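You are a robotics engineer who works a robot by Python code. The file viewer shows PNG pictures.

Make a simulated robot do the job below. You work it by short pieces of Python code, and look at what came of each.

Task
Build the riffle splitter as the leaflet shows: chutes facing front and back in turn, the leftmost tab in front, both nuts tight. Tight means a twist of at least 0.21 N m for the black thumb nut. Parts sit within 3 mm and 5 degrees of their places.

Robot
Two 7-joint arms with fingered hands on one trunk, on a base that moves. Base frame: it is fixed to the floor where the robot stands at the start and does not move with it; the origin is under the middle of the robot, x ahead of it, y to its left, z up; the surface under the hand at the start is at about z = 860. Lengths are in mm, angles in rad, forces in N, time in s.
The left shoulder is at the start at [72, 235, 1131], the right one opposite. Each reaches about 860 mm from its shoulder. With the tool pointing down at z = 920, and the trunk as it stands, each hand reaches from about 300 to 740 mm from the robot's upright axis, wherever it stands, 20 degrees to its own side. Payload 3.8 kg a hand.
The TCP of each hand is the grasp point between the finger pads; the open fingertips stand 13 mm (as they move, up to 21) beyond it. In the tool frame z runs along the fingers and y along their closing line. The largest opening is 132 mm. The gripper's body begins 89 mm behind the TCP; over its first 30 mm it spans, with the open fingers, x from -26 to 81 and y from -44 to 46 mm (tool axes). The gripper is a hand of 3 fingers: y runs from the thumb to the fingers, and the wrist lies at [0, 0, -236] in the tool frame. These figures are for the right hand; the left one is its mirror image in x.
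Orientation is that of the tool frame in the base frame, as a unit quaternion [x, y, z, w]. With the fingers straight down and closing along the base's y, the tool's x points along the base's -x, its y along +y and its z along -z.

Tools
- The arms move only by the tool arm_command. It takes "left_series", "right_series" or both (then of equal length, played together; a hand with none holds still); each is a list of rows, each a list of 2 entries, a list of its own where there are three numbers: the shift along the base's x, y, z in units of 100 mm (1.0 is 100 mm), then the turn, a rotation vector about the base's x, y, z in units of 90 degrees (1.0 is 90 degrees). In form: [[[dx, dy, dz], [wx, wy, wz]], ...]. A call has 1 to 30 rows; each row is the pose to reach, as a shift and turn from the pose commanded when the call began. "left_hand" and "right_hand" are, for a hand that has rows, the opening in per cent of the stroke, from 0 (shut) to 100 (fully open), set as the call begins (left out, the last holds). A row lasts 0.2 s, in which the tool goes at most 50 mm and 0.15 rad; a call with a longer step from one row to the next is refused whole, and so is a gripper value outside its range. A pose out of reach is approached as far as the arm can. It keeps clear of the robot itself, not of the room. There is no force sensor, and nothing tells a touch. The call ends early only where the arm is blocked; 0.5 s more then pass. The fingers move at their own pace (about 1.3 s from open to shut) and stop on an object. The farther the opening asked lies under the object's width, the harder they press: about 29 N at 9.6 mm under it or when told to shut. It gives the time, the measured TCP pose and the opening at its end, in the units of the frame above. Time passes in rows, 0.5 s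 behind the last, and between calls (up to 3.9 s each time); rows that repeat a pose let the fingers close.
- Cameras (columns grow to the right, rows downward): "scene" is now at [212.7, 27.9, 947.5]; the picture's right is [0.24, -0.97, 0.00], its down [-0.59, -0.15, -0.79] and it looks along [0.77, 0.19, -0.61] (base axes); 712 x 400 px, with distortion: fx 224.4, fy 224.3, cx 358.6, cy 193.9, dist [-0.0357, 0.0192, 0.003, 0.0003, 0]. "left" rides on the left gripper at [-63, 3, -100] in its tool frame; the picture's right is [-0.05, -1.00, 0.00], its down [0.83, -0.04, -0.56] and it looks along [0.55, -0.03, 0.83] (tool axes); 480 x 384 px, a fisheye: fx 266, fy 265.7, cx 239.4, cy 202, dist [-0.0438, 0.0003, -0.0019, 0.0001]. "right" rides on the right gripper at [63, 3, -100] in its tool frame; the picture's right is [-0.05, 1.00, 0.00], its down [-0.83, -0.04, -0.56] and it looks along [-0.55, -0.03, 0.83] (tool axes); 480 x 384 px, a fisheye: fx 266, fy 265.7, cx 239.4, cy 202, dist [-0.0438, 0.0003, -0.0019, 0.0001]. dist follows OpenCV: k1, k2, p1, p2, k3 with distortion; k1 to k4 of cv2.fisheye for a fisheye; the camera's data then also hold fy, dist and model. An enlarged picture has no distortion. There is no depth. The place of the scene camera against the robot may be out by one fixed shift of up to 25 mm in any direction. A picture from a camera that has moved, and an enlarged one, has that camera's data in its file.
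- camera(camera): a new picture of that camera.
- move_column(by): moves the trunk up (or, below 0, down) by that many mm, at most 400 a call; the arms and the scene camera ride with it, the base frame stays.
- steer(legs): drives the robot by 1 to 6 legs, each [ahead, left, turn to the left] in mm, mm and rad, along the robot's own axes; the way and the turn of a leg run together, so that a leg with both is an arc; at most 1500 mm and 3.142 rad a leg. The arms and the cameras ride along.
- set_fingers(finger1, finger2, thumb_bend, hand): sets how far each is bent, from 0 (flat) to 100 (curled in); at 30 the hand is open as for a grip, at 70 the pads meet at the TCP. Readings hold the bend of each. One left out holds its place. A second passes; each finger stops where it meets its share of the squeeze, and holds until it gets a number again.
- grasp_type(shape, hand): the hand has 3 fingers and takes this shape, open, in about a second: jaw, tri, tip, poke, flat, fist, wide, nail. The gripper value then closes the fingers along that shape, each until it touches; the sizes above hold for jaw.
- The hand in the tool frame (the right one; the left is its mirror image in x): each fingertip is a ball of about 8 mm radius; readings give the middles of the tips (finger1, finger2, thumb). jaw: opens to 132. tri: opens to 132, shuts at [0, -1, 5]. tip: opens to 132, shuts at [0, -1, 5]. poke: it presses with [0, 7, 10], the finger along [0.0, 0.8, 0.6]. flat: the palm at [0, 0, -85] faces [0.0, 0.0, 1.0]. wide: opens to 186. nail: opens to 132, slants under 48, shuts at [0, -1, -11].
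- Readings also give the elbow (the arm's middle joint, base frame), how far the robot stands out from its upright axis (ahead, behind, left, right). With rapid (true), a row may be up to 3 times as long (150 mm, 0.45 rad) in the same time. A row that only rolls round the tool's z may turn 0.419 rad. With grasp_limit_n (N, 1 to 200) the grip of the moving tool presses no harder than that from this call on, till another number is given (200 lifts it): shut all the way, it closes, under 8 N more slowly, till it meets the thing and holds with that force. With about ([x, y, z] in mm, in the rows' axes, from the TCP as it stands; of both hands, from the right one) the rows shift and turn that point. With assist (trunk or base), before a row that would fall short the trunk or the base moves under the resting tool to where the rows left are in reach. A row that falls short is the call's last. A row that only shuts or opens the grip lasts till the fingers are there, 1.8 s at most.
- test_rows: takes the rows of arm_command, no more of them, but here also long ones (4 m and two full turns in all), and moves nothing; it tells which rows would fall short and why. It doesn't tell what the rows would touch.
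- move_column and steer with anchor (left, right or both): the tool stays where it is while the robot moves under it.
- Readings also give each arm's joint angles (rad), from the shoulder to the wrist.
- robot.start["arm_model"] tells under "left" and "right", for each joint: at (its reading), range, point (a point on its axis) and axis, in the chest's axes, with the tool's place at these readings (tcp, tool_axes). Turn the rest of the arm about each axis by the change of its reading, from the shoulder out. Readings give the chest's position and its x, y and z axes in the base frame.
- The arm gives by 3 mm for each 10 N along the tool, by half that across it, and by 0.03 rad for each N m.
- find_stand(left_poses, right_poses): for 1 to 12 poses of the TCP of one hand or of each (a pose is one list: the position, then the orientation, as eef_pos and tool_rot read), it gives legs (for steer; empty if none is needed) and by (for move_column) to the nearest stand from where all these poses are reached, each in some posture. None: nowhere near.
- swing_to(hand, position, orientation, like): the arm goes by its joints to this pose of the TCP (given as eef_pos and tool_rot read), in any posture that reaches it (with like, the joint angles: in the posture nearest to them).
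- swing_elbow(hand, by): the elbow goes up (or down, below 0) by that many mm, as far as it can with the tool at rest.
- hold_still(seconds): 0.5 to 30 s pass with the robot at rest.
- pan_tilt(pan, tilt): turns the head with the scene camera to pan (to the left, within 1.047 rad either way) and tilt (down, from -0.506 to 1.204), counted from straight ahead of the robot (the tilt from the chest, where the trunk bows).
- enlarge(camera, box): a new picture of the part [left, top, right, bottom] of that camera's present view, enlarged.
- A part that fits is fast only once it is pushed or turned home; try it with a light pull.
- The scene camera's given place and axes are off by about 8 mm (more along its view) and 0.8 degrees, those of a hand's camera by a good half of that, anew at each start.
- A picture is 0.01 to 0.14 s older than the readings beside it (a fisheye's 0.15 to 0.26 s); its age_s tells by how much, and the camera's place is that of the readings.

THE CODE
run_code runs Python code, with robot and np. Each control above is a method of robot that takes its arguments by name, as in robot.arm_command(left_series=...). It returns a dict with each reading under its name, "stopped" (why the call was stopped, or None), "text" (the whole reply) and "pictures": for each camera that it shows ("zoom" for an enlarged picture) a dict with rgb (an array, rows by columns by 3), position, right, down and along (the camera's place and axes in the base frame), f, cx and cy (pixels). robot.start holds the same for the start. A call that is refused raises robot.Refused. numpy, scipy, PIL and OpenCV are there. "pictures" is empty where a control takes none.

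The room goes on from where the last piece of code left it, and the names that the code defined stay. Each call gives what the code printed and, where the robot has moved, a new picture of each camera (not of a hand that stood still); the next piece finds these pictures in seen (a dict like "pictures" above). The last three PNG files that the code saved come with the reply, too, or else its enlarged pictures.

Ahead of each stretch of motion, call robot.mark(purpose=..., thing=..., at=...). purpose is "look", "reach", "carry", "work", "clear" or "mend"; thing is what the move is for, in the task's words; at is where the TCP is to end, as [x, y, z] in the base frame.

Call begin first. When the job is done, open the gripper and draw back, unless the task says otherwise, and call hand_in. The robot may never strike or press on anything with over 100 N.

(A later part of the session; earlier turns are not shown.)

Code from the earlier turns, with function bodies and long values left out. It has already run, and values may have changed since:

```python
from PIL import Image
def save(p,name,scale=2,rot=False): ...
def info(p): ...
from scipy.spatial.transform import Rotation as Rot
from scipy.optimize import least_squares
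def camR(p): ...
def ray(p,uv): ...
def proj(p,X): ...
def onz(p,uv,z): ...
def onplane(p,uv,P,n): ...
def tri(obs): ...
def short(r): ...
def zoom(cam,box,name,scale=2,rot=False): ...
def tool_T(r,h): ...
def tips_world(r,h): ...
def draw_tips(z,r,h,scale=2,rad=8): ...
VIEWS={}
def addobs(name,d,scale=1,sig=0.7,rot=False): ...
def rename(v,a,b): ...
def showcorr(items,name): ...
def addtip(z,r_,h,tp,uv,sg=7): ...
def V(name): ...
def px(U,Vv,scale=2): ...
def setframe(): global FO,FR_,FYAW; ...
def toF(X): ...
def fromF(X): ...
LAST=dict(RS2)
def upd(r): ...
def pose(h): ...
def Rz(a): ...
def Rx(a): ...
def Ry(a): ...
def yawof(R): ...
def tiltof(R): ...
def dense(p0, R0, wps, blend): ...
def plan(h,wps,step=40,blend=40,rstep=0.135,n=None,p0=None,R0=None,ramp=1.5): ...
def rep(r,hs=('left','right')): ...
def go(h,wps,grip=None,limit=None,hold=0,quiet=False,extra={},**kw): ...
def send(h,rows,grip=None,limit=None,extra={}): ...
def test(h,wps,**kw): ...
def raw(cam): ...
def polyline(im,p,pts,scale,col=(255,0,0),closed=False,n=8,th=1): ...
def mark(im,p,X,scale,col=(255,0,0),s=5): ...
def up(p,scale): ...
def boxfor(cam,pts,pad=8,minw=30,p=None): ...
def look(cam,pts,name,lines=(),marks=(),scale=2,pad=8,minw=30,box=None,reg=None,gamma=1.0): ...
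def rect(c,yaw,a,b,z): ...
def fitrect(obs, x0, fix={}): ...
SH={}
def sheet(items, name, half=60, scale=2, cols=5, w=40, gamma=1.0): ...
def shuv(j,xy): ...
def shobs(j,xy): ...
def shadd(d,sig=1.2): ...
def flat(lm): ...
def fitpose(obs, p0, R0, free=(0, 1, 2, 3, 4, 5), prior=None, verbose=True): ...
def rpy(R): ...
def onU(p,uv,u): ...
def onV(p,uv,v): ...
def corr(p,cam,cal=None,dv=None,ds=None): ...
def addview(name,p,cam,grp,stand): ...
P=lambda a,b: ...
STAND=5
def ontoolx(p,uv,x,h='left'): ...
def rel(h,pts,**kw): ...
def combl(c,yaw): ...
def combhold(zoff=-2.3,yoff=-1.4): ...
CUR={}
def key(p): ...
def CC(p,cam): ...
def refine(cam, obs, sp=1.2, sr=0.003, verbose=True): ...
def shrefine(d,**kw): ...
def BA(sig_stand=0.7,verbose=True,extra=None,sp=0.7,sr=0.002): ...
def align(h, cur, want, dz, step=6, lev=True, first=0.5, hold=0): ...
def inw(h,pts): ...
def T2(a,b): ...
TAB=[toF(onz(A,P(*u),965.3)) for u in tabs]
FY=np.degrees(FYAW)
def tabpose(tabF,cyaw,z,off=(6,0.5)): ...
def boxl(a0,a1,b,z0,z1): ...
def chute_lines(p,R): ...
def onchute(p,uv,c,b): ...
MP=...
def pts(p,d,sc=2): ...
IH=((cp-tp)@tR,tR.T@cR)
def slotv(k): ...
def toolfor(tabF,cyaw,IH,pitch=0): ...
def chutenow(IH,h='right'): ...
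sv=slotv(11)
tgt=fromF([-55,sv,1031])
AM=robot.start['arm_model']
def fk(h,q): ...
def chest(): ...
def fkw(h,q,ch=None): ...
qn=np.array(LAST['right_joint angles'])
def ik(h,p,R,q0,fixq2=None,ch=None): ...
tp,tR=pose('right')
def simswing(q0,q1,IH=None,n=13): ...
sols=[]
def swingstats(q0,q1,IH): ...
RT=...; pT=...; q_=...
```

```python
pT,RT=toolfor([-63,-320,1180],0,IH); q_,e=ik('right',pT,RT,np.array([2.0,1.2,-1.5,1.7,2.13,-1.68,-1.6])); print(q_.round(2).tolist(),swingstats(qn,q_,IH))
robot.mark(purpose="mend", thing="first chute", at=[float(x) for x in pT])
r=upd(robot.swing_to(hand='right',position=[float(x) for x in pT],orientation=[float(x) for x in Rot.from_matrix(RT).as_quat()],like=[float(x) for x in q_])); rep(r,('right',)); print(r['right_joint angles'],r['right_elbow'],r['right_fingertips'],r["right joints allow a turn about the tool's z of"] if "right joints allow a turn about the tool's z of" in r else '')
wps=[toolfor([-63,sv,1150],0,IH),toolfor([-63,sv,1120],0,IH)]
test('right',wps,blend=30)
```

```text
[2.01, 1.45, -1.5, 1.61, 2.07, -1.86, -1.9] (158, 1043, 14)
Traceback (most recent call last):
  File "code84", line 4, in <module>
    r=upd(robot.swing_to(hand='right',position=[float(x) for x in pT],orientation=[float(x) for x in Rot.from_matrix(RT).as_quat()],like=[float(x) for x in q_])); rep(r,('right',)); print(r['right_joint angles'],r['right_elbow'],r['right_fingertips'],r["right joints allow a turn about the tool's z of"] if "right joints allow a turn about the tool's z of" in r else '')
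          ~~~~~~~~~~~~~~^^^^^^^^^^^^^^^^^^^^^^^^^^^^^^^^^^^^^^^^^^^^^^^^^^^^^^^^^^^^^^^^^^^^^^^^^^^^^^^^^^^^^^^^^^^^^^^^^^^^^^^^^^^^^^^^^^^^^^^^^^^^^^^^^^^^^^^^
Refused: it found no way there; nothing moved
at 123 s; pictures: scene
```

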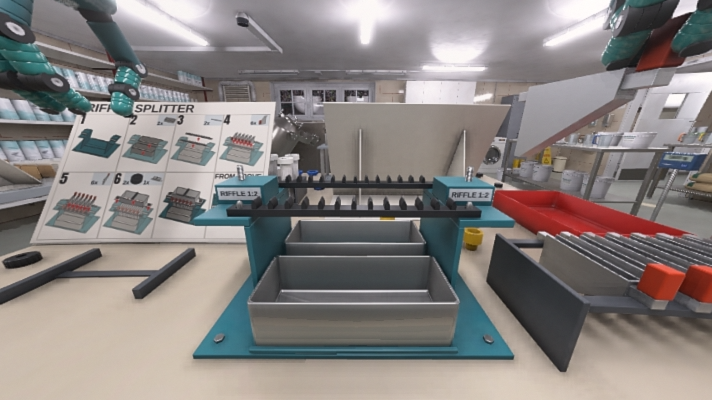

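```python
cands=[]
for tabF in ([-63,-400,1160],[-100,-400,1150],[-100,-470,1150],[-63,-470,1180],[-140,-380,1150],[-20,-470,1200]):
    pT,RT=toolfor(tabF,0,IH)
    for like in ([2.0,1.2,-1.5,1.7,2.13,-1.68,-1.6],[1.3,1.3,-0.7,1.7,1.9,-1.77,-1.6],[0.6,1.5,-0.1,1.7,1.9,-1.77,-1.6]):
        q_,e=ik('right',pT,RT,np.array(like)); print(tabF,q_.round(2).tolist(),round(e,1),swingstats(qn,q_,IH),fkw('right',q_)[2])
```

```text
[-63, -400, 1160] [1.95, 1.57, -1.54, 1.56, 1.99, -1.86, -2.11] 0.0 (121, 1043, 11) [ -27.2 -283.5 1323.1]
[-63, -400, 1160] [1.57, 1.53, -1.01, 1.55, 1.88, -2.01, -2.05] 0.0 (126, 1043, 11) [ -12.2 -291.2 1282. ]
[-63, -400, 1160] [1.57, 1.53, -1.01, 1.55, 1.88, -2.01, -2.05] 0.0 (126, 1043, 11) [ -12.2 -291.2 1282. ]
[-100, -400, 1150] [1.95, 1.68, -1.53, 1.73, 2.01, -1.83, -2.05] 0.0 (105, 1043, 12) [ -59.4 -297.9 1318.3]
[-100, -400, 1150] [1.37, 1.61, -0.8, 1.71, 1.92, -2.01, -1.97] 0.0 (102, 1043, 11) [ -40.8 -306.9 1269.8]
[-100, -400, 1150] [1.37, 1.61, -0.8, 1.71, 1.92, -2.01, -1.97] 0.0 (102, 1043, 11) [ -40.8 -306.9 1269.8]
[-100, -470, 1150] [1.93, 1.75, -1.56, 1.59, 1.94, -1.87, -2.27] 0.0 (95, 1043, 14) [ -79.7 -306.  1312.1]
[-100, -470, 1150] [1.31, 1.7, -0.8, 1.58, 1.86, -2.01, -2.22] 0.0 (92, 1043, 13) [ -67.4 -314.3 1274.5]
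[-100, -470, 1150] [1.31, 1.7, -0.8, 1.58, 1.86, -2.01, -2.22] 0.0 (92, 1043, 13) [ -67.4 -314.3 1274.5]
[-63, -470, 1180] [1.97, 1.62, -1.56, 1.37, 1.93, -1.94, -2.34] 0.0 (97, 1043, 12) [ -39.9 -289.1 1322.7]
[-63, -470, 1180] [1.76, 1.6, -1.27, 1.37, 1.87, -2.01, -2.31] 0.0 (100, 1043, 12) [ -33.8 -293.5 1305.1]
[-63, -470, 1180] [1.76, 1.6, -1.27, 1.37, 1.87, -2.01, -2.31] 0.0 (100, 1043, 12) [ -33.8 -293.5 1305.1]
[-140, -380, 1150] [1.98, 1.76, -1.51, 1.91, 2.06, -1.83, -1.94] 0.0 (98, 1043, 13) [ -83.7 -305.2 1316.8]
[-140, -380, 1150] [1.25, 1.67, -0.65, 1.89, 2.01, -1.99, -1.85] 0.0 (84, 1043, 11) [ -63.3 -314.3 1270. ]
[-140, -380, 1150] [1.21, 1.66, -0.59, 1.89, 2.0, -2.01, -1.84] 0.0 (84, 1043, 11) [ -60.9 -314.7 1265.3]
[-20, -470, 1200] [2.0, 1.45, -1.59, 1.09, 1.89, -1.98, -2.45] 0.0 (129, 1043, 13) [   5.6 -261.3 1333. ]
[-20, -470, 1200] [1.94, 1.45, -1.49, 1.09, 1.85, -2.01, -2.44] 0.0 (131, 1043, 12) [   8.  -263.3 1325.9]
[-20, -470, 1200] [1.94, 1.45, -1.49, 1.09, 1.85, -2.01, -2.44] 0.0 (131, 1043, 12) [   8.  -263.3 1325.9]
at 123 s; pictures: none, as the robot has not moved
```

```python
done=False
for tabF,like in (([-63,-400,1160],[2.0,1.2,-1.5,1.7,2.13,-1.68,-1.6]),([-100,-400,1150],[1.7,1.6,-1.2,1.7,2,-1.8,-2]),([-140,-380,1150],[1.5,1.7,-0.9,1.9,2,-1.9,-1.9]),([-100,-470,1150],[1.7,1.7,-1.2,1.6,1.9,-1.9,-2.2])):
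    pT,RT=toolfor(tabF,0,IH); q_,e=ik('right',pT,RT,np.array(like))
    robot.mark(purpose="mend", thing="first chute", at=[float(x) for x in pT])
    try:
        r=upd(robot.swing_to(hand='right',position=[float(x) for x in pT],orientation=[float(x) for x in Rot.from_matrix(RT).as_quat()],like=[float(x) for x in q_])); done=True; break
    except robot.Refused as ex: print(tabF,q_.round(2).tolist(),ex)
if done:
    rep(r,('right',)); print(r['right_joint angles'],r['right_elbow'],r['right_fingertips'])
    test('right',[toolfor([-63,sv,1150],0,IH),toolfor([-63,sv,1120],0,IH)],blend=30)
```

```text
[-63, -400, 1160] [1.95, 1.57, -1.54, 1.56, 1.99, -1.86, -2.11] it found no way there; nothing moved
[-100, -400, 1150] [1.7, 1.67, -1.22, 1.73, 1.98, -1.9, -2.02] it found no way there; nothing moved
[-140, -380, 1150] [1.47, 1.72, -0.92, 1.9, 2.04, -1.92, -1.89] it found no way there; nothing moved
[-100, -470, 1150] [1.65, 1.74, -1.23, 1.59, 1.92, -1.92, -2.25] it found no way there; nothing moved
at 123 s; pictures: scene
```

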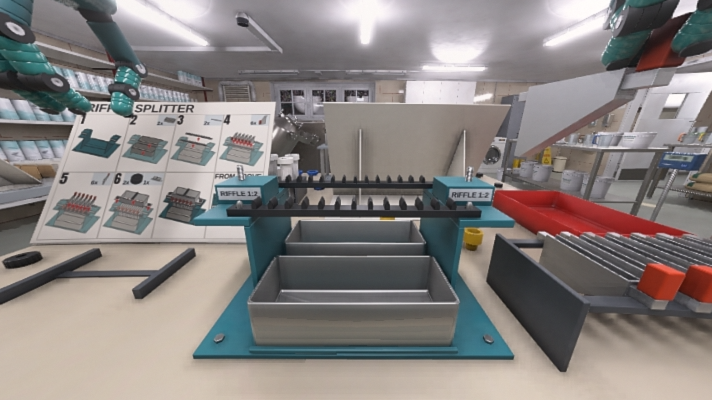

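```python
pT,RT=toolfor([-100,-380,1150],0,IH)
robot.mark(purpose="mend", thing="first chute", at=[float(x) for x in pT])
r=go('right',[(pT,RT)]); qn=np.array(r['right_joint angles']); print(qn.round(2).tolist(),r['right_elbow'])
for tabF in ([-63,sv,1200],[-63,-200,1190],[-80,-300,1170],[-100,-380,1150]):
    pT,RT=toolfor(tabF,0,IH)
    for like in ([2.0,1.2,-1.5,1.7,2.13,-1.68,-1.6],[1.7,1.3,-1.2,1.7,2,-1.77,-1.6]):
        q_,e=ik('right',pT+[0,0,1],RT,np.array(like)); print(tabF,q_.round(2).tolist(),round(e,1),swingstats(qn,q_,IH))
```

```text
t=124.8 right: [ 189.9 -172.3 1140.9] yaw 53.23 tilt [-6.76, 0.71] open 9.2 | base [-170.6, 227.1, -0.014] chest [-191.1, 226.1, 1182.4] stopped None  
[-0.79, 2.23, 1.14, 1.6, 2.13, -1.73, -2.08] [-64.3, -269.1, 1341.8]
[-63, -71.58500000000001, 1200] [2.15, 0.87, -1.47, 1.43, 2.2, -1.76, -1.48] 0.0 (90, 1022, 37)
[-63, -71.58500000000001, 1200] [2.0, 0.84, -1.21, 1.42, 2.06, -1.89, -1.4] 0.0 (98, 1019, 35)
[-63, -200, 1190] [2.08, 1.2, -1.48, 1.6, 2.15, -1.8, -1.64] 0.0 (86, 1033, 26)
[-63, -200, 1190] [1.88, 1.16, -1.18, 1.6, 2.05, -1.93, -1.57] 0.0 (93, 1035, 24)
[-80, -300, 1170] [2.02, 1.46, -1.49, 1.71, 2.09, -1.82, -1.81] 0.0 (90, 1038, 16)
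[-80, -300, 1170] [1.77, 1.43, -1.16, 1.71, 2.02, -1.93, -1.75] 0.0 (94, 1043, 15)
[-100, -380, 1150] [1.96, 1.65, -1.52, 1.75, 2.03, -1.82, -1.99] 0.0 (102, 1041, 10)
[-100, -380, 1150] [1.68, 1.63, -1.17, 1.75, 1.99, -1.9, -1.95] 0.0 (102, 1046, 9)
at 125 s; pictures: scene, right
```

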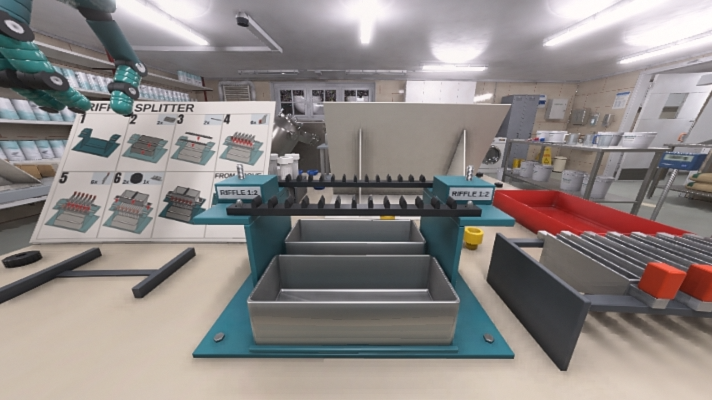

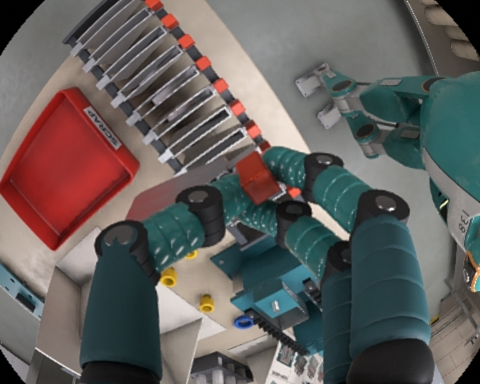

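```python
done=False
for tabF,like in (([-80,-300,1170],[2.0,1.4,-1.5,1.7,2.1,-1.8,-1.8]),([-80,-300,1170],[1.7,1.3,-1.2,1.7,2,-1.77,-1.6]),([-100,-380,1150],[1.9,1.6,-1.5,1.75,2,-1.8,-2]),([-100,-340,1110],[1.5,1.6,-1,1.75,2,-1.8,-2])):
    pT,RT=toolfor(tabF,0,IH); q_,e=ik('right',pT,RT,np.array(like)); st=swingstats(qn,q_,IH)
    if st[1]<1000: print('skip',st); continue
    robot.mark(purpose="mend", thing="first chute", at=[float(x) for x in pT])
    try:
        r=upd(robot.swing_to(hand='right',position=[float(x) for x in pT],orientation=[float(x) for x in Rot.from_matrix(RT).as_quat()],like=[float(x) for x in q_])); done=True; break
    except robot.Refused as ex: print(tabF,q_.round(2).tolist(),ex)
if done:
    rep(r,('right',)); print(r['right_joint angles'],r['right_elbow'],r['right_fingertips'])
    test('right',[toolfor([-63,sv,1150],0,IH),toolfor([-63,sv,1120],0,IH)],blend=30)
```

```text
[-80, -300, 1170] [2.01, 1.46, -1.49, 1.71, 2.09, -1.82, -1.81] it found no way there; nothing moved
[-80, -300, 1170] [1.77, 1.43, -1.16, 1.71, 2.02, -1.93, -1.75] it found no way there; nothing moved
[-100, -380, 1150] [1.93, 1.65, -1.48, 1.75, 2.02, -1.83, -1.99] it found no way there; nothing moved
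[-100, -340, 1110] [1.51, 1.56, -1.04, 1.86, 1.95, -1.83, -1.81] it found no way there; nothing moved
at 125 s; pictures: scene
```

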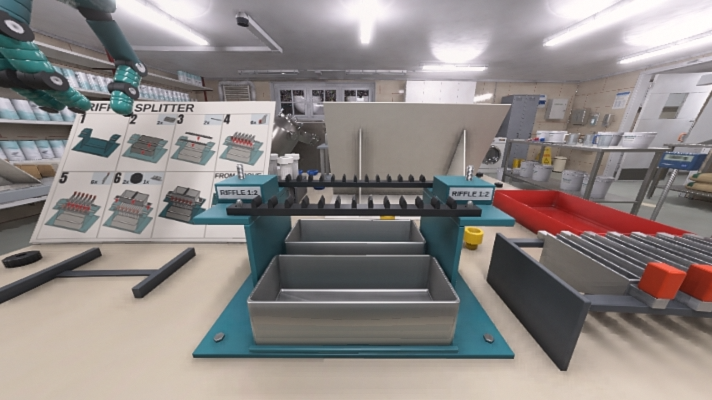

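```python
tp,tR=pose('right'); pT=tp+[0,-5,-10]
try:
    r=upd(robot.swing_to(hand='right',position=[float(x) for x in pT],orientation=[float(x) for x in Rot.from_matrix(tR).as_quat()],like=[float(x) for x in qn])); rep(r,('right',)); print(r['right_joint angles'],r['right_elbow'])
except robot.Refused as ex: print(ex)
qn=np.array(LAST['right_joint angles']); tp,tR=pose('right')
pT,RT=toolfor([-80,-300,1170],0,IH); q_,e=ik('right',pT,RT,np.array([2.0,1.4,-1.5,1.7,2.1,-1.8,-1.8])); simswing(qn,q_,IH,9)
```

```text
t=126.1 right: [ 190.2 -177.6 1130. ] yaw 53.18 tilt [-6.75, 0.71] open 9.2 | base [-170.6, 227.0, -0.014] chest [-191.0, 226.1, 1182.4] stopped None  
[-0.808, 2.218, 1.126, 1.611, 2.119, -1.712, -2.093] [-66.7, -273.7, 1341.5]
0.0 [ 188.6 -177.4 1130.4] tilt 7 el [ -66.6 -273.2 1340.1] deep [ 276.4 -181.1 1046.6] lug [ 293.7 -184.9 1103.6]
0.12 [ 171.  -221.1 1151.9] tilt 3 el [-104.5 -286.9 1342.3] deep [ 262.2 -238.3 1073.5] lug [ 275.4 -243.6 1131.4]
0.25 [ 156.3 -248.3 1154. ] tilt 4 el [-130.3 -302.2 1326.3] deep [ 248.3 -271.6 1078.1] lug [ 258.5 -281.1 1136.2]
0.38 [ 153.  -254.3 1141.8] tilt 9 el [-137.  -315.8 1300.2] deep [ 244.9 -276.3 1065.5] lug [ 253.5 -291.1 1122.6]
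0.5 [ 163.  -238.5 1126. ] tilt 13 el [-122.9 -323.8 1275. ] deep [ 254.5 -253.4 1047.5] lug [ 263.7 -272.7 1103.2]
0.62 [ 181.3 -205.  1116.6] tilt 16 el [ -92.1 -323.  1260.9] deep [ 271.7 -210.5 1035.6] lug [ 283.4 -231.8 1090.1]
0.75 [ 199.9 -162.9 1119.2] tilt 16 el [ -53.3 -311.9 1265.6] deep [ 288.3 -160.9 1036. ] lug [ 303.3 -180.2 1090.4]
0.88 [ 212.6 -123.3 1134.5] tilt 12 el [ -18.3 -290.7 1291.6] deep [ 299.6 -119.8 1049.8] lug [ 316.9 -133.  1105.4]
1.0 [ 217.4  -96.5 1161.9] tilt 7 el [   1.3 -261.6 1336.1] deep [ 305.2  -99.7 1078. ] lug [ 322.5 -103.4 1135. ]
at 126 s; pictures: scene, right
```

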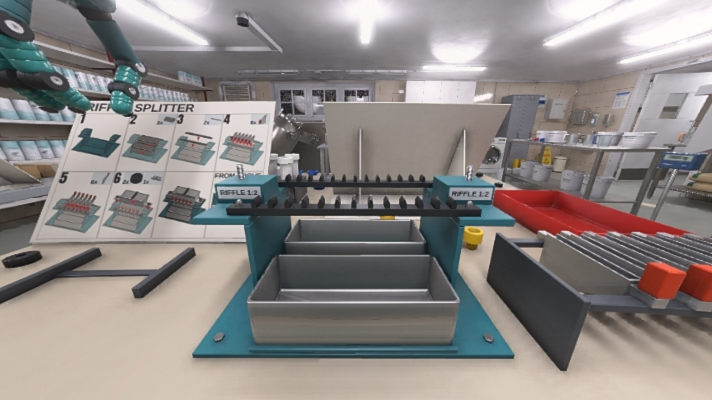

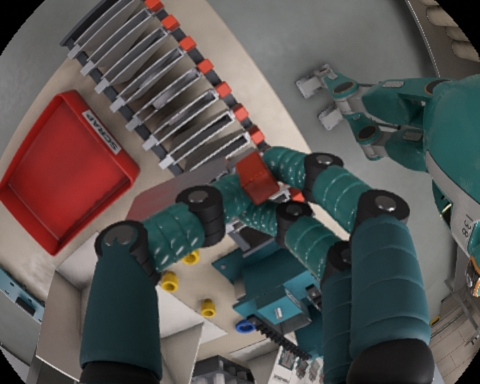

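```python
def ikq1(p,R,q0,q1,w=1.0):
    lo,hi=np.array(AM['right']['range']).T; lo=lo+0.08; hi=hi-0.08
    def res(x):
        q=np.r_[q1,x]; a,B,e=fkw('right',q); return np.r_[w*(a-p),3000*Rot.from_matrix(B@R.T).as_rotvec(),5*(q-q0)]
    s=least_squares(res,np.clip(q0[1:],lo[1:]+1e-3,hi[1:]-1e-3),bounds=(lo[1:],hi[1:])); return np.r_[q1,s.x]
tp,tR=pose('right'); q_=qn.copy(); chain=[]
for q1 in np.arange(-0.6,2.1,0.2):
    q0=q_.copy(); q0[2]-=0.2; q0[0]=q1
    q_=ikq1(np.array([160,-240,1115.]),tR,q0,q1); chain.append(q_); p,R,e=fkw('right',q_); print(q_.round(2).tolist(),p,e)
```

```text
[-0.6, 2.08, 0.86, 1.64, 2.07, -1.71, -2.23] [ 160. -240. 1115.] [-105.7 -295.5 1326.8]
[-0.4, 2.12, 0.61, 1.65, 2.12, -1.67, -2.25] [ 160. -240. 1115.] [-107.5 -289.4 1339.5]
[-0.2, 2.21, 0.32, 1.66, 2.21, -1.58, -2.31] [ 159.9 -240.  1115. ] [-109.3 -274.6 1364.1]
[0.0, 2.34, 0.0, 1.72, 2.35, -1.46, -2.41] [ 146.3 -240.3 1117.2] [-121.3 -249.4 1398.9]
[0.2, 2.12, -0.0, 1.79, 2.16, -1.63, -2.27] [ 127.5 -244.8 1115. ] [-140.8 -291.  1349.8]
[0.4, 1.86, -0.0, 1.82, 1.98, -1.85, -2.15] [ 125.3 -248.7 1107.4] [-131.  -322.7 1280.2]
[0.6, 1.77, -0.14, 1.81, 1.91, -1.93, -2.11] [ 135.8 -246.4 1104.1] [-113.3 -327.3 1256.5]
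[0.8, 1.75, -0.34, 1.79, 1.9, -1.93, -2.1] [ 147.1 -243.  1105.9] [-101.7 -325.2 1258.5]
[1.0, 1.75, -0.54, 1.76, 1.91, -1.93, -2.11] [ 157.  -240.6 1111.9] [ -91.8 -322.1 1264.6]
[1.2, 1.77, -0.77, 1.76, 1.93, -1.89, -2.12] [ 160. -240. 1115.] [ -92.2 -319.1 1277.3]
[1.4, 1.8, -1.0, 1.76, 1.95, -1.85, -2.14] [ 160. -240. 1115.] [ -95.3 -316.8 1287.8]
[1.6, 1.81, -1.23, 1.77, 1.96, -1.83, -2.15] [ 160. -240. 1115.] [ -97.4 -314.8 1295.8]
[1.8, 1.82, -1.45, 1.77, 1.96, -1.8, -2.16] [ 160. -240. 1115.] [ -99.1 -312.9 1302.6]
[2.0, 1.82, -1.67, 1.77, 1.97, -1.78, -2.17] [ 160. -240. 1115.] [-100.6 -311.  1309.1]
at 126 s; pictures: none, as the robot has not moved
```

```python
def swingq(q_):
    p,R,e=fkw('right',q_); robot.mark(purpose="mend", thing="first chute", at=[float(x) for x in p])
    r=upd(robot.swing_to(hand='right',position=[float(x) for x in p],orientation=[float(x) for x in Rot.from_matrix(R).as_quat()],like=[float(x) for x in q_])); rep(r,('right',)); print(r['right_joint angles'],r['right_elbow']); return r
for i in (10,8,7,6,5):
    st=swingstats(qn,chain[i],IH); print(i,st)
    if st[1]<995: continue
    try: r=swingq(chain[i]); break
    except robot.Refused as ex: print(ex)
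```

```text
10 (53, 1031, 7)
it found no way there; nothing moved
8 (50, 1028, 7)
it found no way there; nothing moved
7 (46, 1022, 7)
it found no way there; nothing moved
6 (42, 1020, 7)
t=129.4 right: [ 135.3 -247.6 1102.9] yaw 53.08 tilt [-7.01, 0.72] open 9.1 | base [-170.6, 227.0, -0.014] chest [-188.3, 225.5, 1181.6] stopped None  
[0.574, 1.756, -0.093, 1.808, 1.906, -1.948, -2.098] [-110.3, -326.5, 1251.3]
at 129 s; pictures: scene, right
```

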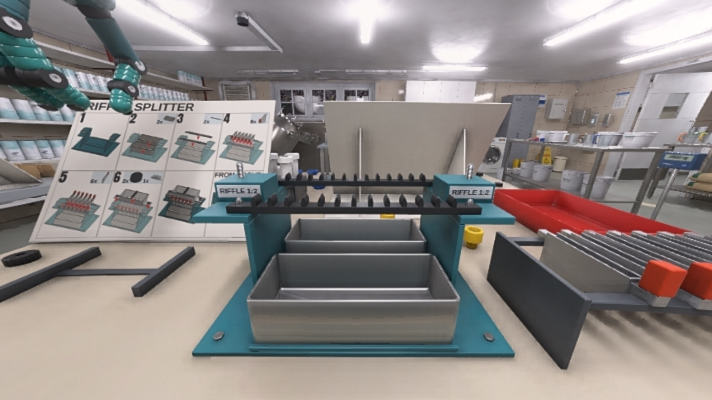

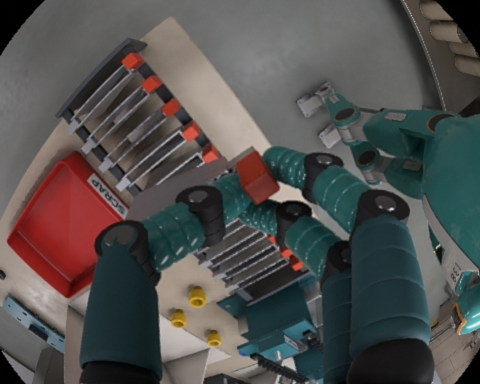

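```python
wps=[toolfor([-110,-330,1135],0,IH),toolfor([-63,sv,1140],0,IH),toolfor([-63,sv,1120],0,IH)]
r=test('right',wps,blend=[60,12])
```

```text
12 every row is in reach
right fingertips at the last pose, as now bent (base frame): [[235.0, 130.0, 1109.0], [259.0, 143.0, 1110.0], [259.0, 128.0, 1113.0]]
at 129 s; pictures: scene
```

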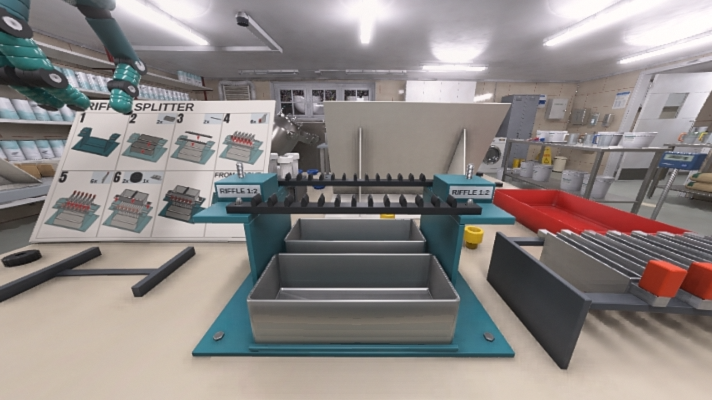

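```python
robot.mark(purpose="carry", thing="first chute", at=[float(tgt[0]),float(tgt[1]),1025])
wps=[toolfor([-110,-330,1135],0,IH),toolfor([-63,sv,1140],0,IH),toolfor([-63,sv,1062],0,IH)]
r=go('right',wps,blend=[60,25],step=35); print(r['right_joint angles'],r['right_elbow'])
GRP={'left':'L19','right':'R19','scene':'S19'}
cn=chutenow(IH); L_=chute_lines(*cn); allp=np.vstack(L_)
q2=look('scene',allp,'z2.png',L_,scale=2,pad=12,gamma=0.8)
q3=look('left',allp,'z3.png',L_,scale=2.5,pad=10,gamma=0.8)
sheet([('scene',k) for k in ('sL','sR','pNL','pNR','bNL')]+[('left',k) for k in ('sL','pNL','pFL','pNR','pFR')],'z1.png')
```

```text
t=132.8 right: [ 255.6  128.7 1056.1] yaw 54.00 tilt [-6.56, 0.77] open 8.8 | base [-170.6, 227.1, -0.014] chest [-190.1, 225.5, 1182.9] stopped None  
[1.758, 0.855, -1.267, 1.655, 1.888, -1.66, -1.34] [139.0, -134.8, 1265.3]
at 133 s; pictures: scene, right, z2.png, z3.png, z1.png
```

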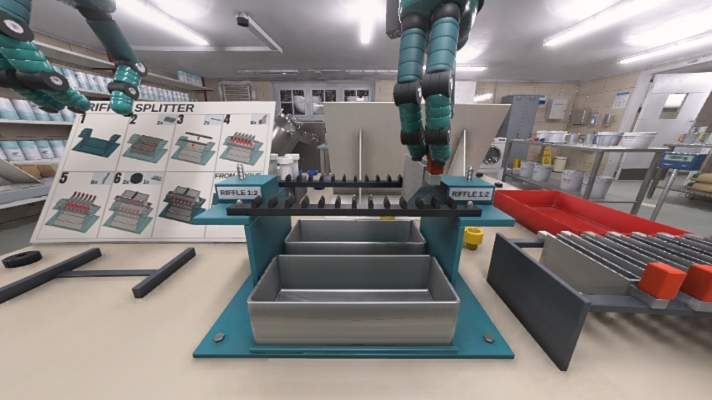

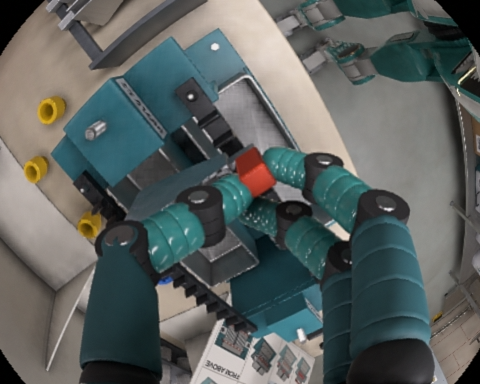

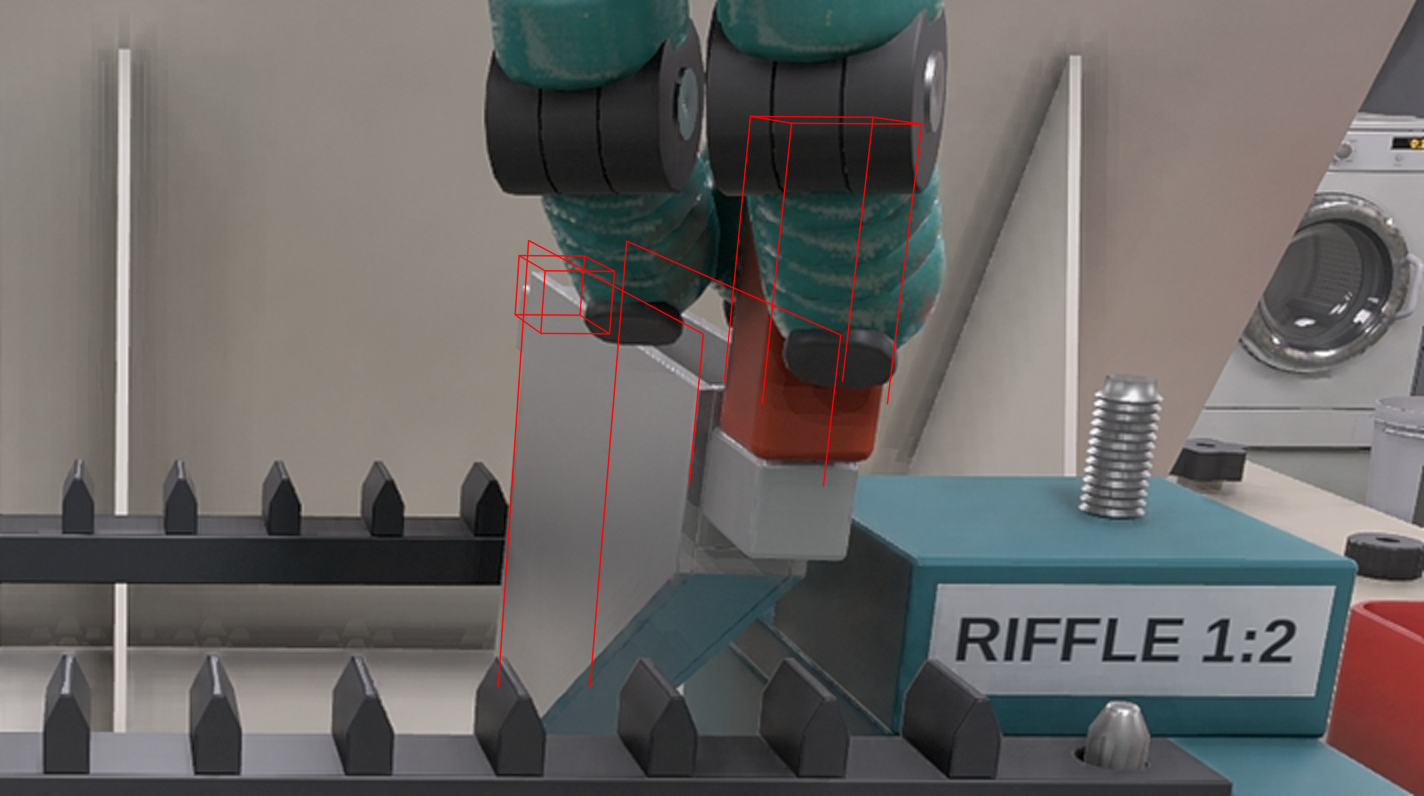

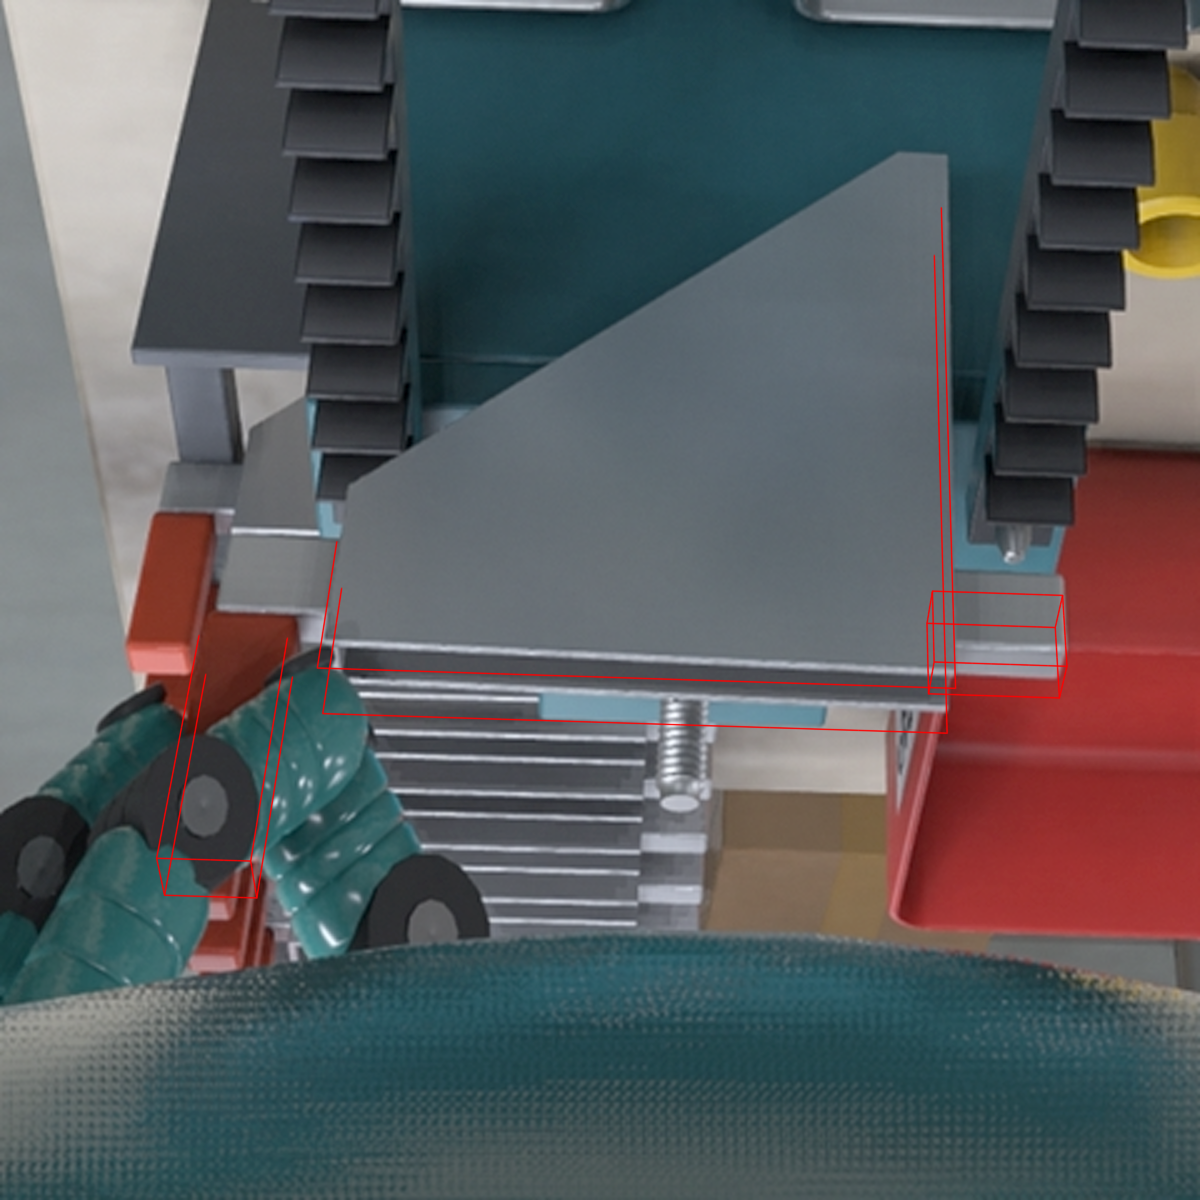

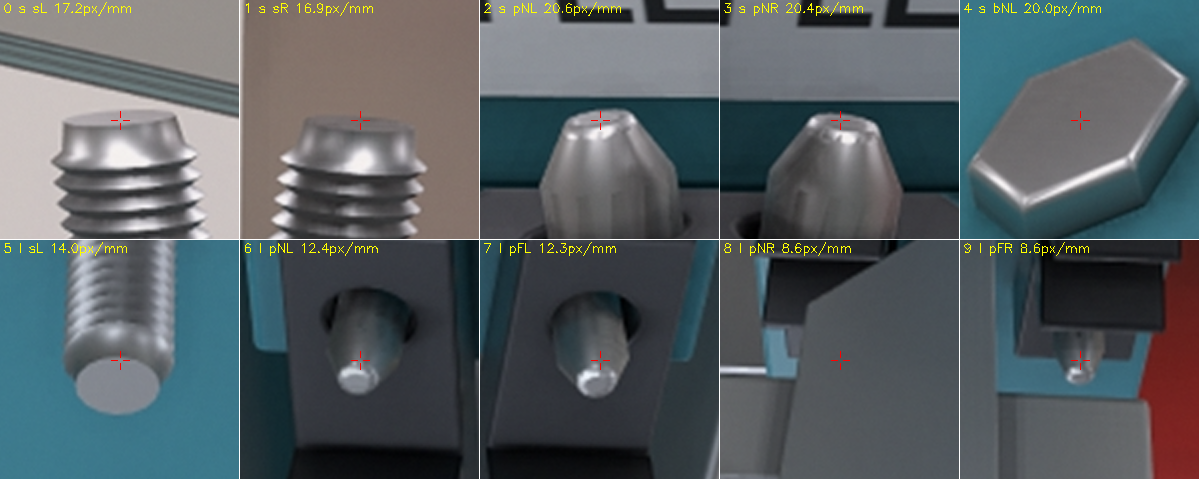

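```python
shrefine({0:(119,118),1:(360,122),2:(600,122),3:(844,126),4:(1077,118),5:(117,386),6:(356,380),7:(596,383),9:(1079,376)})
S=CC(VIEWS['S16b']['p'],'scene')
def recc(q,cam,z): return CC(z,cam)
def look(cam,pts,name,lines=(),marks=(),scale=2,pad=8,minw=30,box=None,reg=None,gamma=1.0):
    z=robot.enlarge(camera=cam,box=box or boxfor(cam,pts,pad,minw))['pictures']['zoom']
    if reg: addview(reg,z,cam,GRP[cam],STAND)
    q=CC(z,cam); im=up(z,scale)
    if gamma!=1: im=(255*(im/255.)**gamma).astype(np.uint8)
    for l in lines: polyline(im,q,l,scale)
    for m in marks: mark(im,q,m,scale,(255,255,0))
    if name: Image.fromarray(im).save(name)
    q['im']=im; q['z']=z; q['cam']=cam; return q
def reapply(q,dv):
    q=dict(q); q['position']=q['position']+dv[:3]; R=Rot.from_rotvec(dv[3:]).as_matrix()@camR(q); q['right'],q['down'],q['along']=R.T; return q
Sq=reapply(q2,CUR[key(SH[0]['z'])]); Lq=reapply(q3,CUR[key(SH[5]['z'])])
Lp=dict(pbL=(350,485),dnL=(896,152),dL=(947,154),pfL=(953,668),pnL=(326,642),pfR=(947,708),nlBL=(232,533),nlTL=(215,606),flBL=(1060,576),flTL=(1066,648),flTR=(1062,679))
Sp=dict(nlTL=(765,462),nlTR=(857,462),nlBL=(755,558),nlBR=(845,560),pfL=(533,270),pnL=(697,387),pbL=(677,575),pbR=(806,575))
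W={}
for k in Lp:
    if k in Sp: X,e=tri([(Lq,P(*Lp[k])),(Sq,px(*Sp[k]))]); W[k]=X; print(k,toF(X),e)
nrm=np.cross(W['pfL']-W['pnL'],W['pbL']-W['pnL']); print('plate normal',nrm@FR_/np.linalg.norm(nrm))
vv=np.mean([toF(W[k])[1] for k in ('pfL','pnL','pbL')])
for k,db in (('dnL',0),('dL',0),('flBL',-2.1),('flTL',-2.1)): print(k,onV(Lq,P(*Lp[k]),vv+db))
print(LAST['right_fingertips'])
```

```text
refine scene [0.2 0.  0.2] [-0.8  0.8  0.2] res [0.05, 0.11, 0.11, 0.16, 0.08]
refine left [ 0.4  1.3 -0.9] [ 0.6  0.2 -0.3] res [0.13, 0.14, 0.15, 0.08]
pbL [ -50.9  -64.9 1016.7] [0.3, 0.3]
pfL [  36.5  -65.6 1038.3] [0.1, 0.1]
pnL [ -51.   -65.2 1037. ] [0.3, 0.3]
nlBL [ -67.   -67.6 1022.7] [0.1, 0.1]
nlTL [ -67.5  -67.5 1032.4] [0.0, 0.0]
plate normal [0. 1. 0.]
dnL [ 29.8 -65.3 963.3]
dL [ 38.2 -65.3 963.3]
flBL [  52.7  -67.4 1025.2]
flTL [  52.9  -67.4 1034.4]
[[11.1, 16.0, 5.8], [-12.3, 3.4, 3.0], [-0.7, -4.0, 0.1]]
at 133 s; pictures: none, as the robot has not moved
```

```python
MP=dict(tNR=(-6.1,-6,0),tNL=(-6.1,6,0),tFL=(6.1,6,0),tFR=(6.1,-6,0),nlBL=(-5.2,5,-35),nlBR=(-5.2,-5,-35),nlTL=(-5.2,5,-25.5),nlTR=(-5.2,-5,-25.5),
  flTL=(114.8,5,-25.5),flTR=(114.8,-5,-25.5),flBL=(114.8,5,-35),flBR=(114.8,-5,-35),pfL=(98.6,7.1,-21),pfR=(98.6,-7.1,-21),pnL=(11,7.1,-21),pnR=(11,-7.1,-21),pbL=(11,7.1,-41.3),pbR=(11,-7.1,-41.3),dR=(98.8,-7.1,-96),dL=(98.8,7.1,-96),dnL=(90.4,7.1,-96),dnR=(90.4,-7.1,-96))
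CH=boxl(-6.1,6.1,6,-25.5,0)[:1]+boxl(-5.2,11,5,-35,-25.5)+boxl(98.6,114.8,5,-35,-25.5)+[[MP[k+s] for k in ('pb','pn','pf','d','dn','pb')] for s in 'LR']
ob=pts(Lq,Lp,2.5)+pts(Sq,Sp)
cp,cR=fitpose(ob,*cn); print(toF(cp),rpy(FR_.T@cR)); tp,tR=pose('right'); IH=((cp-tp)@tR,tR.T@cR); print(IH[0])
for uv in ((303,341),(393,343),(308,396),(398,398),(1010,363),(1109,366),(1001,420),(1097,422)): print(toF(onz(Lq,P(*uv),1005.3)),end=' ')
```

```text
res [ 0.2  0.4  0.3  0.   0.2 -0.  -0.3 -0.   0.3  0.1 -0.5 -0.6  0.3  0.1  0.2  0.4  0.1  0.5  0.1  0.1  0.4 -0.4 -0.2  0.4  0.4 -0.4 -0.4  0.4  0.1 -0.5 -0.2
  0.1 -0.2 -0.2 -0.3 -0.2  0.1 -0.4]
[ -62.3  -72.4 1057.8] [0.53, -0.94, -0.21]
[ 6.6  6.6 -0.6]
[ -58.9  -48.4 1005.3] [ -45.8  -48.1 1005.3] [ -59.   -64.1 1005.3] [ -45.6  -63.8 1005.3] [  44.6  -47.8 1005.3] [  59.2  -47.7 1005.3] [  44.9  -64.3 1005.3] [  59.3  -64.  1005.3]
at 133 s; pictures: none, as the robot has not moved
```

```python
r=go('right',[toolfor([-54.9,-71.8,1053],0,IH),toolfor([-54.9,-71.8,1031],0,IH)],blend=3,step=7)
GRP={'left':'L20','right':'R20','scene':'S20'}
ideal=lambda k: (fromF([-55.2 if k%2 else 54.4,slotv(k),1031]),Rz(FY+(0 if k%2 else 180)))
L_=chute_lines(*ideal(11)); allp=np.vstack(L_)
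q2=look('scene',allp,'z2.png',L_,scale=1.5,pad=12,gamma=0.8)
q3=look('left',allp,'z3.png',L_,scale=2,pad=10,gamma=0.8)
print(r['right_fingertips'])
```

```text
t=134.2 right: [ 263.3  129.  1030.1] yaw 54.11 tilt [-7.26, 0.4] open 8.8 | base [-170.6, 227.0, -0.014] chest [-190.1, 225.3, 1182.9] stopped None  
[[11.1, 16.0, 5.8], [-12.3, 3.4, 3.0], [-0.7, -4.0, 0.1]]
at 134 s; pictures: scene, right, z2.png, z3.png
```

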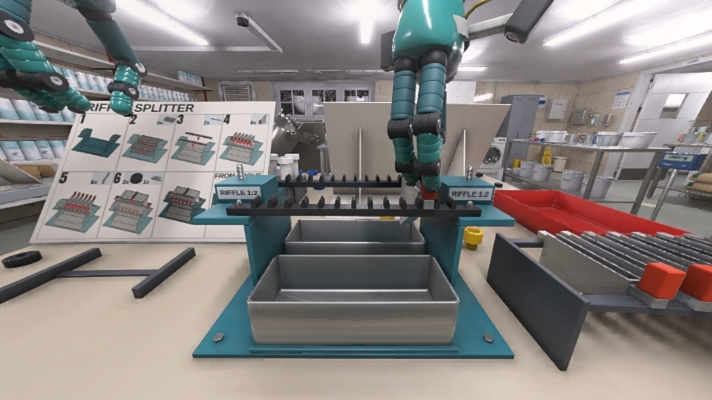

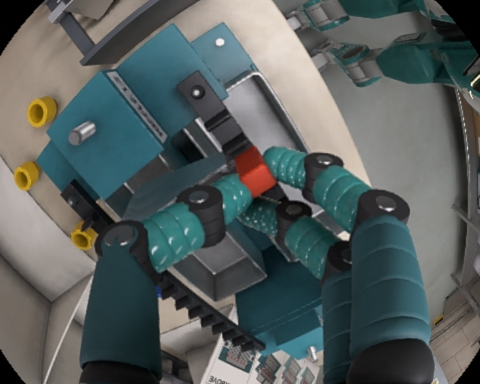

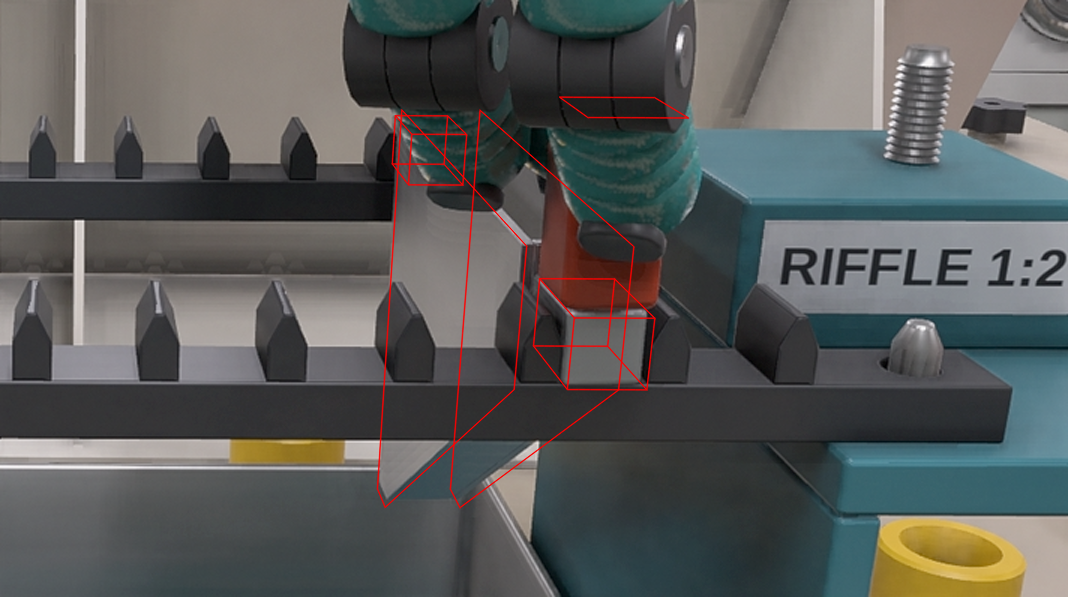

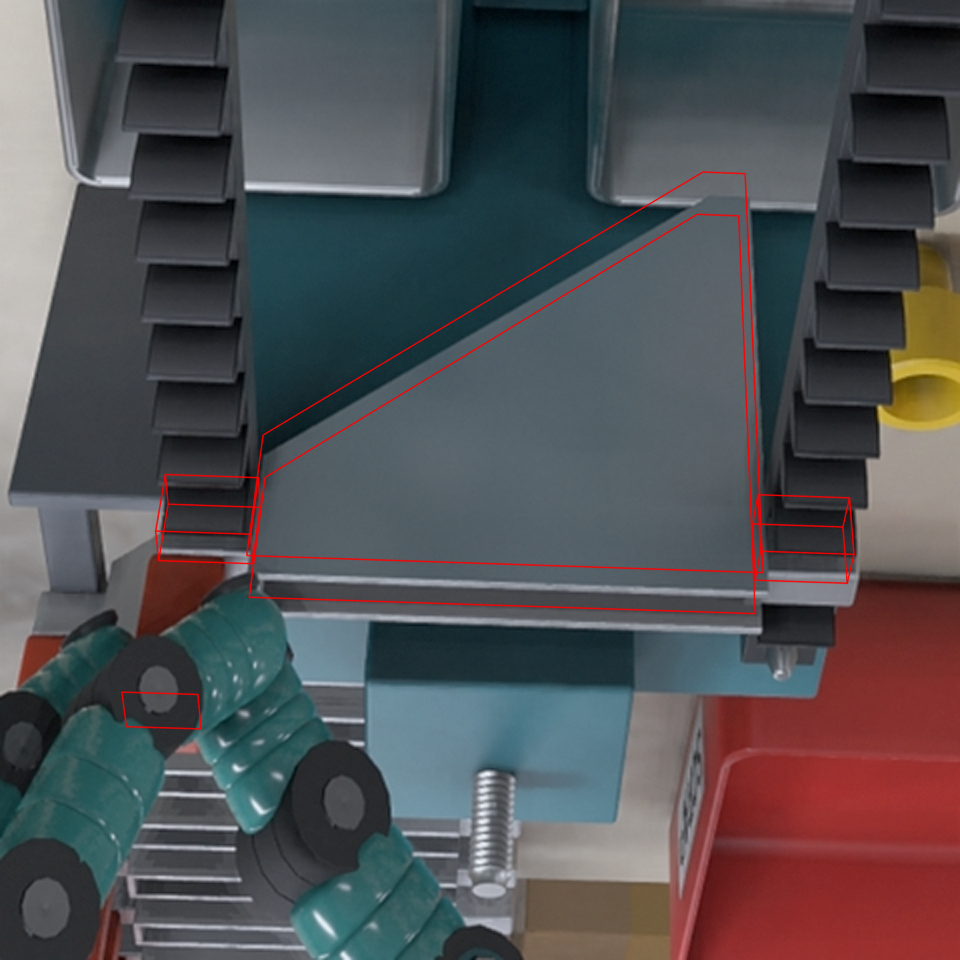

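```python
TABS=[TAB[i][:2] for i in range(5)]+[np.array([-104.7,v]) for v in (-376.2,-407.0,-437.5,-468.3,-499.2,-530,-561.1)]
def release_and_next(i,grip=25):
    tp,tR=pose('right')
    robot.mark(purpose="clear", thing="chute", at=[float(tp[0]),float(tp[1]),1065])
    r=send('right',[[[0,0,0],[0,0,0]]]*2,grip=grip); rep(r,('right',))
    p,R=tabpose(TABS[i],0,985); pg,_=tabpose(TABS[i],0,960)
    robot.mark(purpose="reach", thing="next chute", at=[float(x) for x in pg])
    tp,tR=pose('right'); f=toF(tp); mid=fromF([min(f[0],-70),-190,1065])
    r=go('right',[([tp[0],tp[1],1068],None),(mid,R),(p+[0,0,30],None),(p,None)],blend=[25,60,20],grip=19)
    return r
r=release_and_next(1); print(r['right_fingertips'],r['right_shape'],r['right_joint angles'])
c=(fromF([*TABS[1],965.3]),Rz(FY))
q=look('right',None,'z1.png',chute_lines(*c),box=[90,70,300,260],scale=2)
L_=chute_lines(*ideal(11)); allp=np.vstack(L_)
q2=look('scene',allp,'z2.png',L_,scale=1.5,pad=12,gamma=0.8)
```

```text
t=135.9 right: [ 263.4  129.2 1027.8] yaw 54.11 tilt [-7.26, 0.4] open 33.5 | base [-170.6, 227.0, -0.014] chest [-190.0, 225.4, 1182.8] stopped None  
t=138.4 right: [191.7 -41.9 984.8] yaw 56.21 tilt [-0.3, -0.16] open 24.9 | base [-170.6, 227.0, -0.014] chest [-190.1, 226.2, 1183.5] stopped None  
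[[11.9, 21.0, 5.1], [-12.0, 21.2, 5.4], [0.0, -21.3, 3.6]] tip [1.494, 1.415, -1.288, 2.15, 1.709, -1.454, -1.51]
at 138 s; pictures: scene, right, z1.png, z2.png
```

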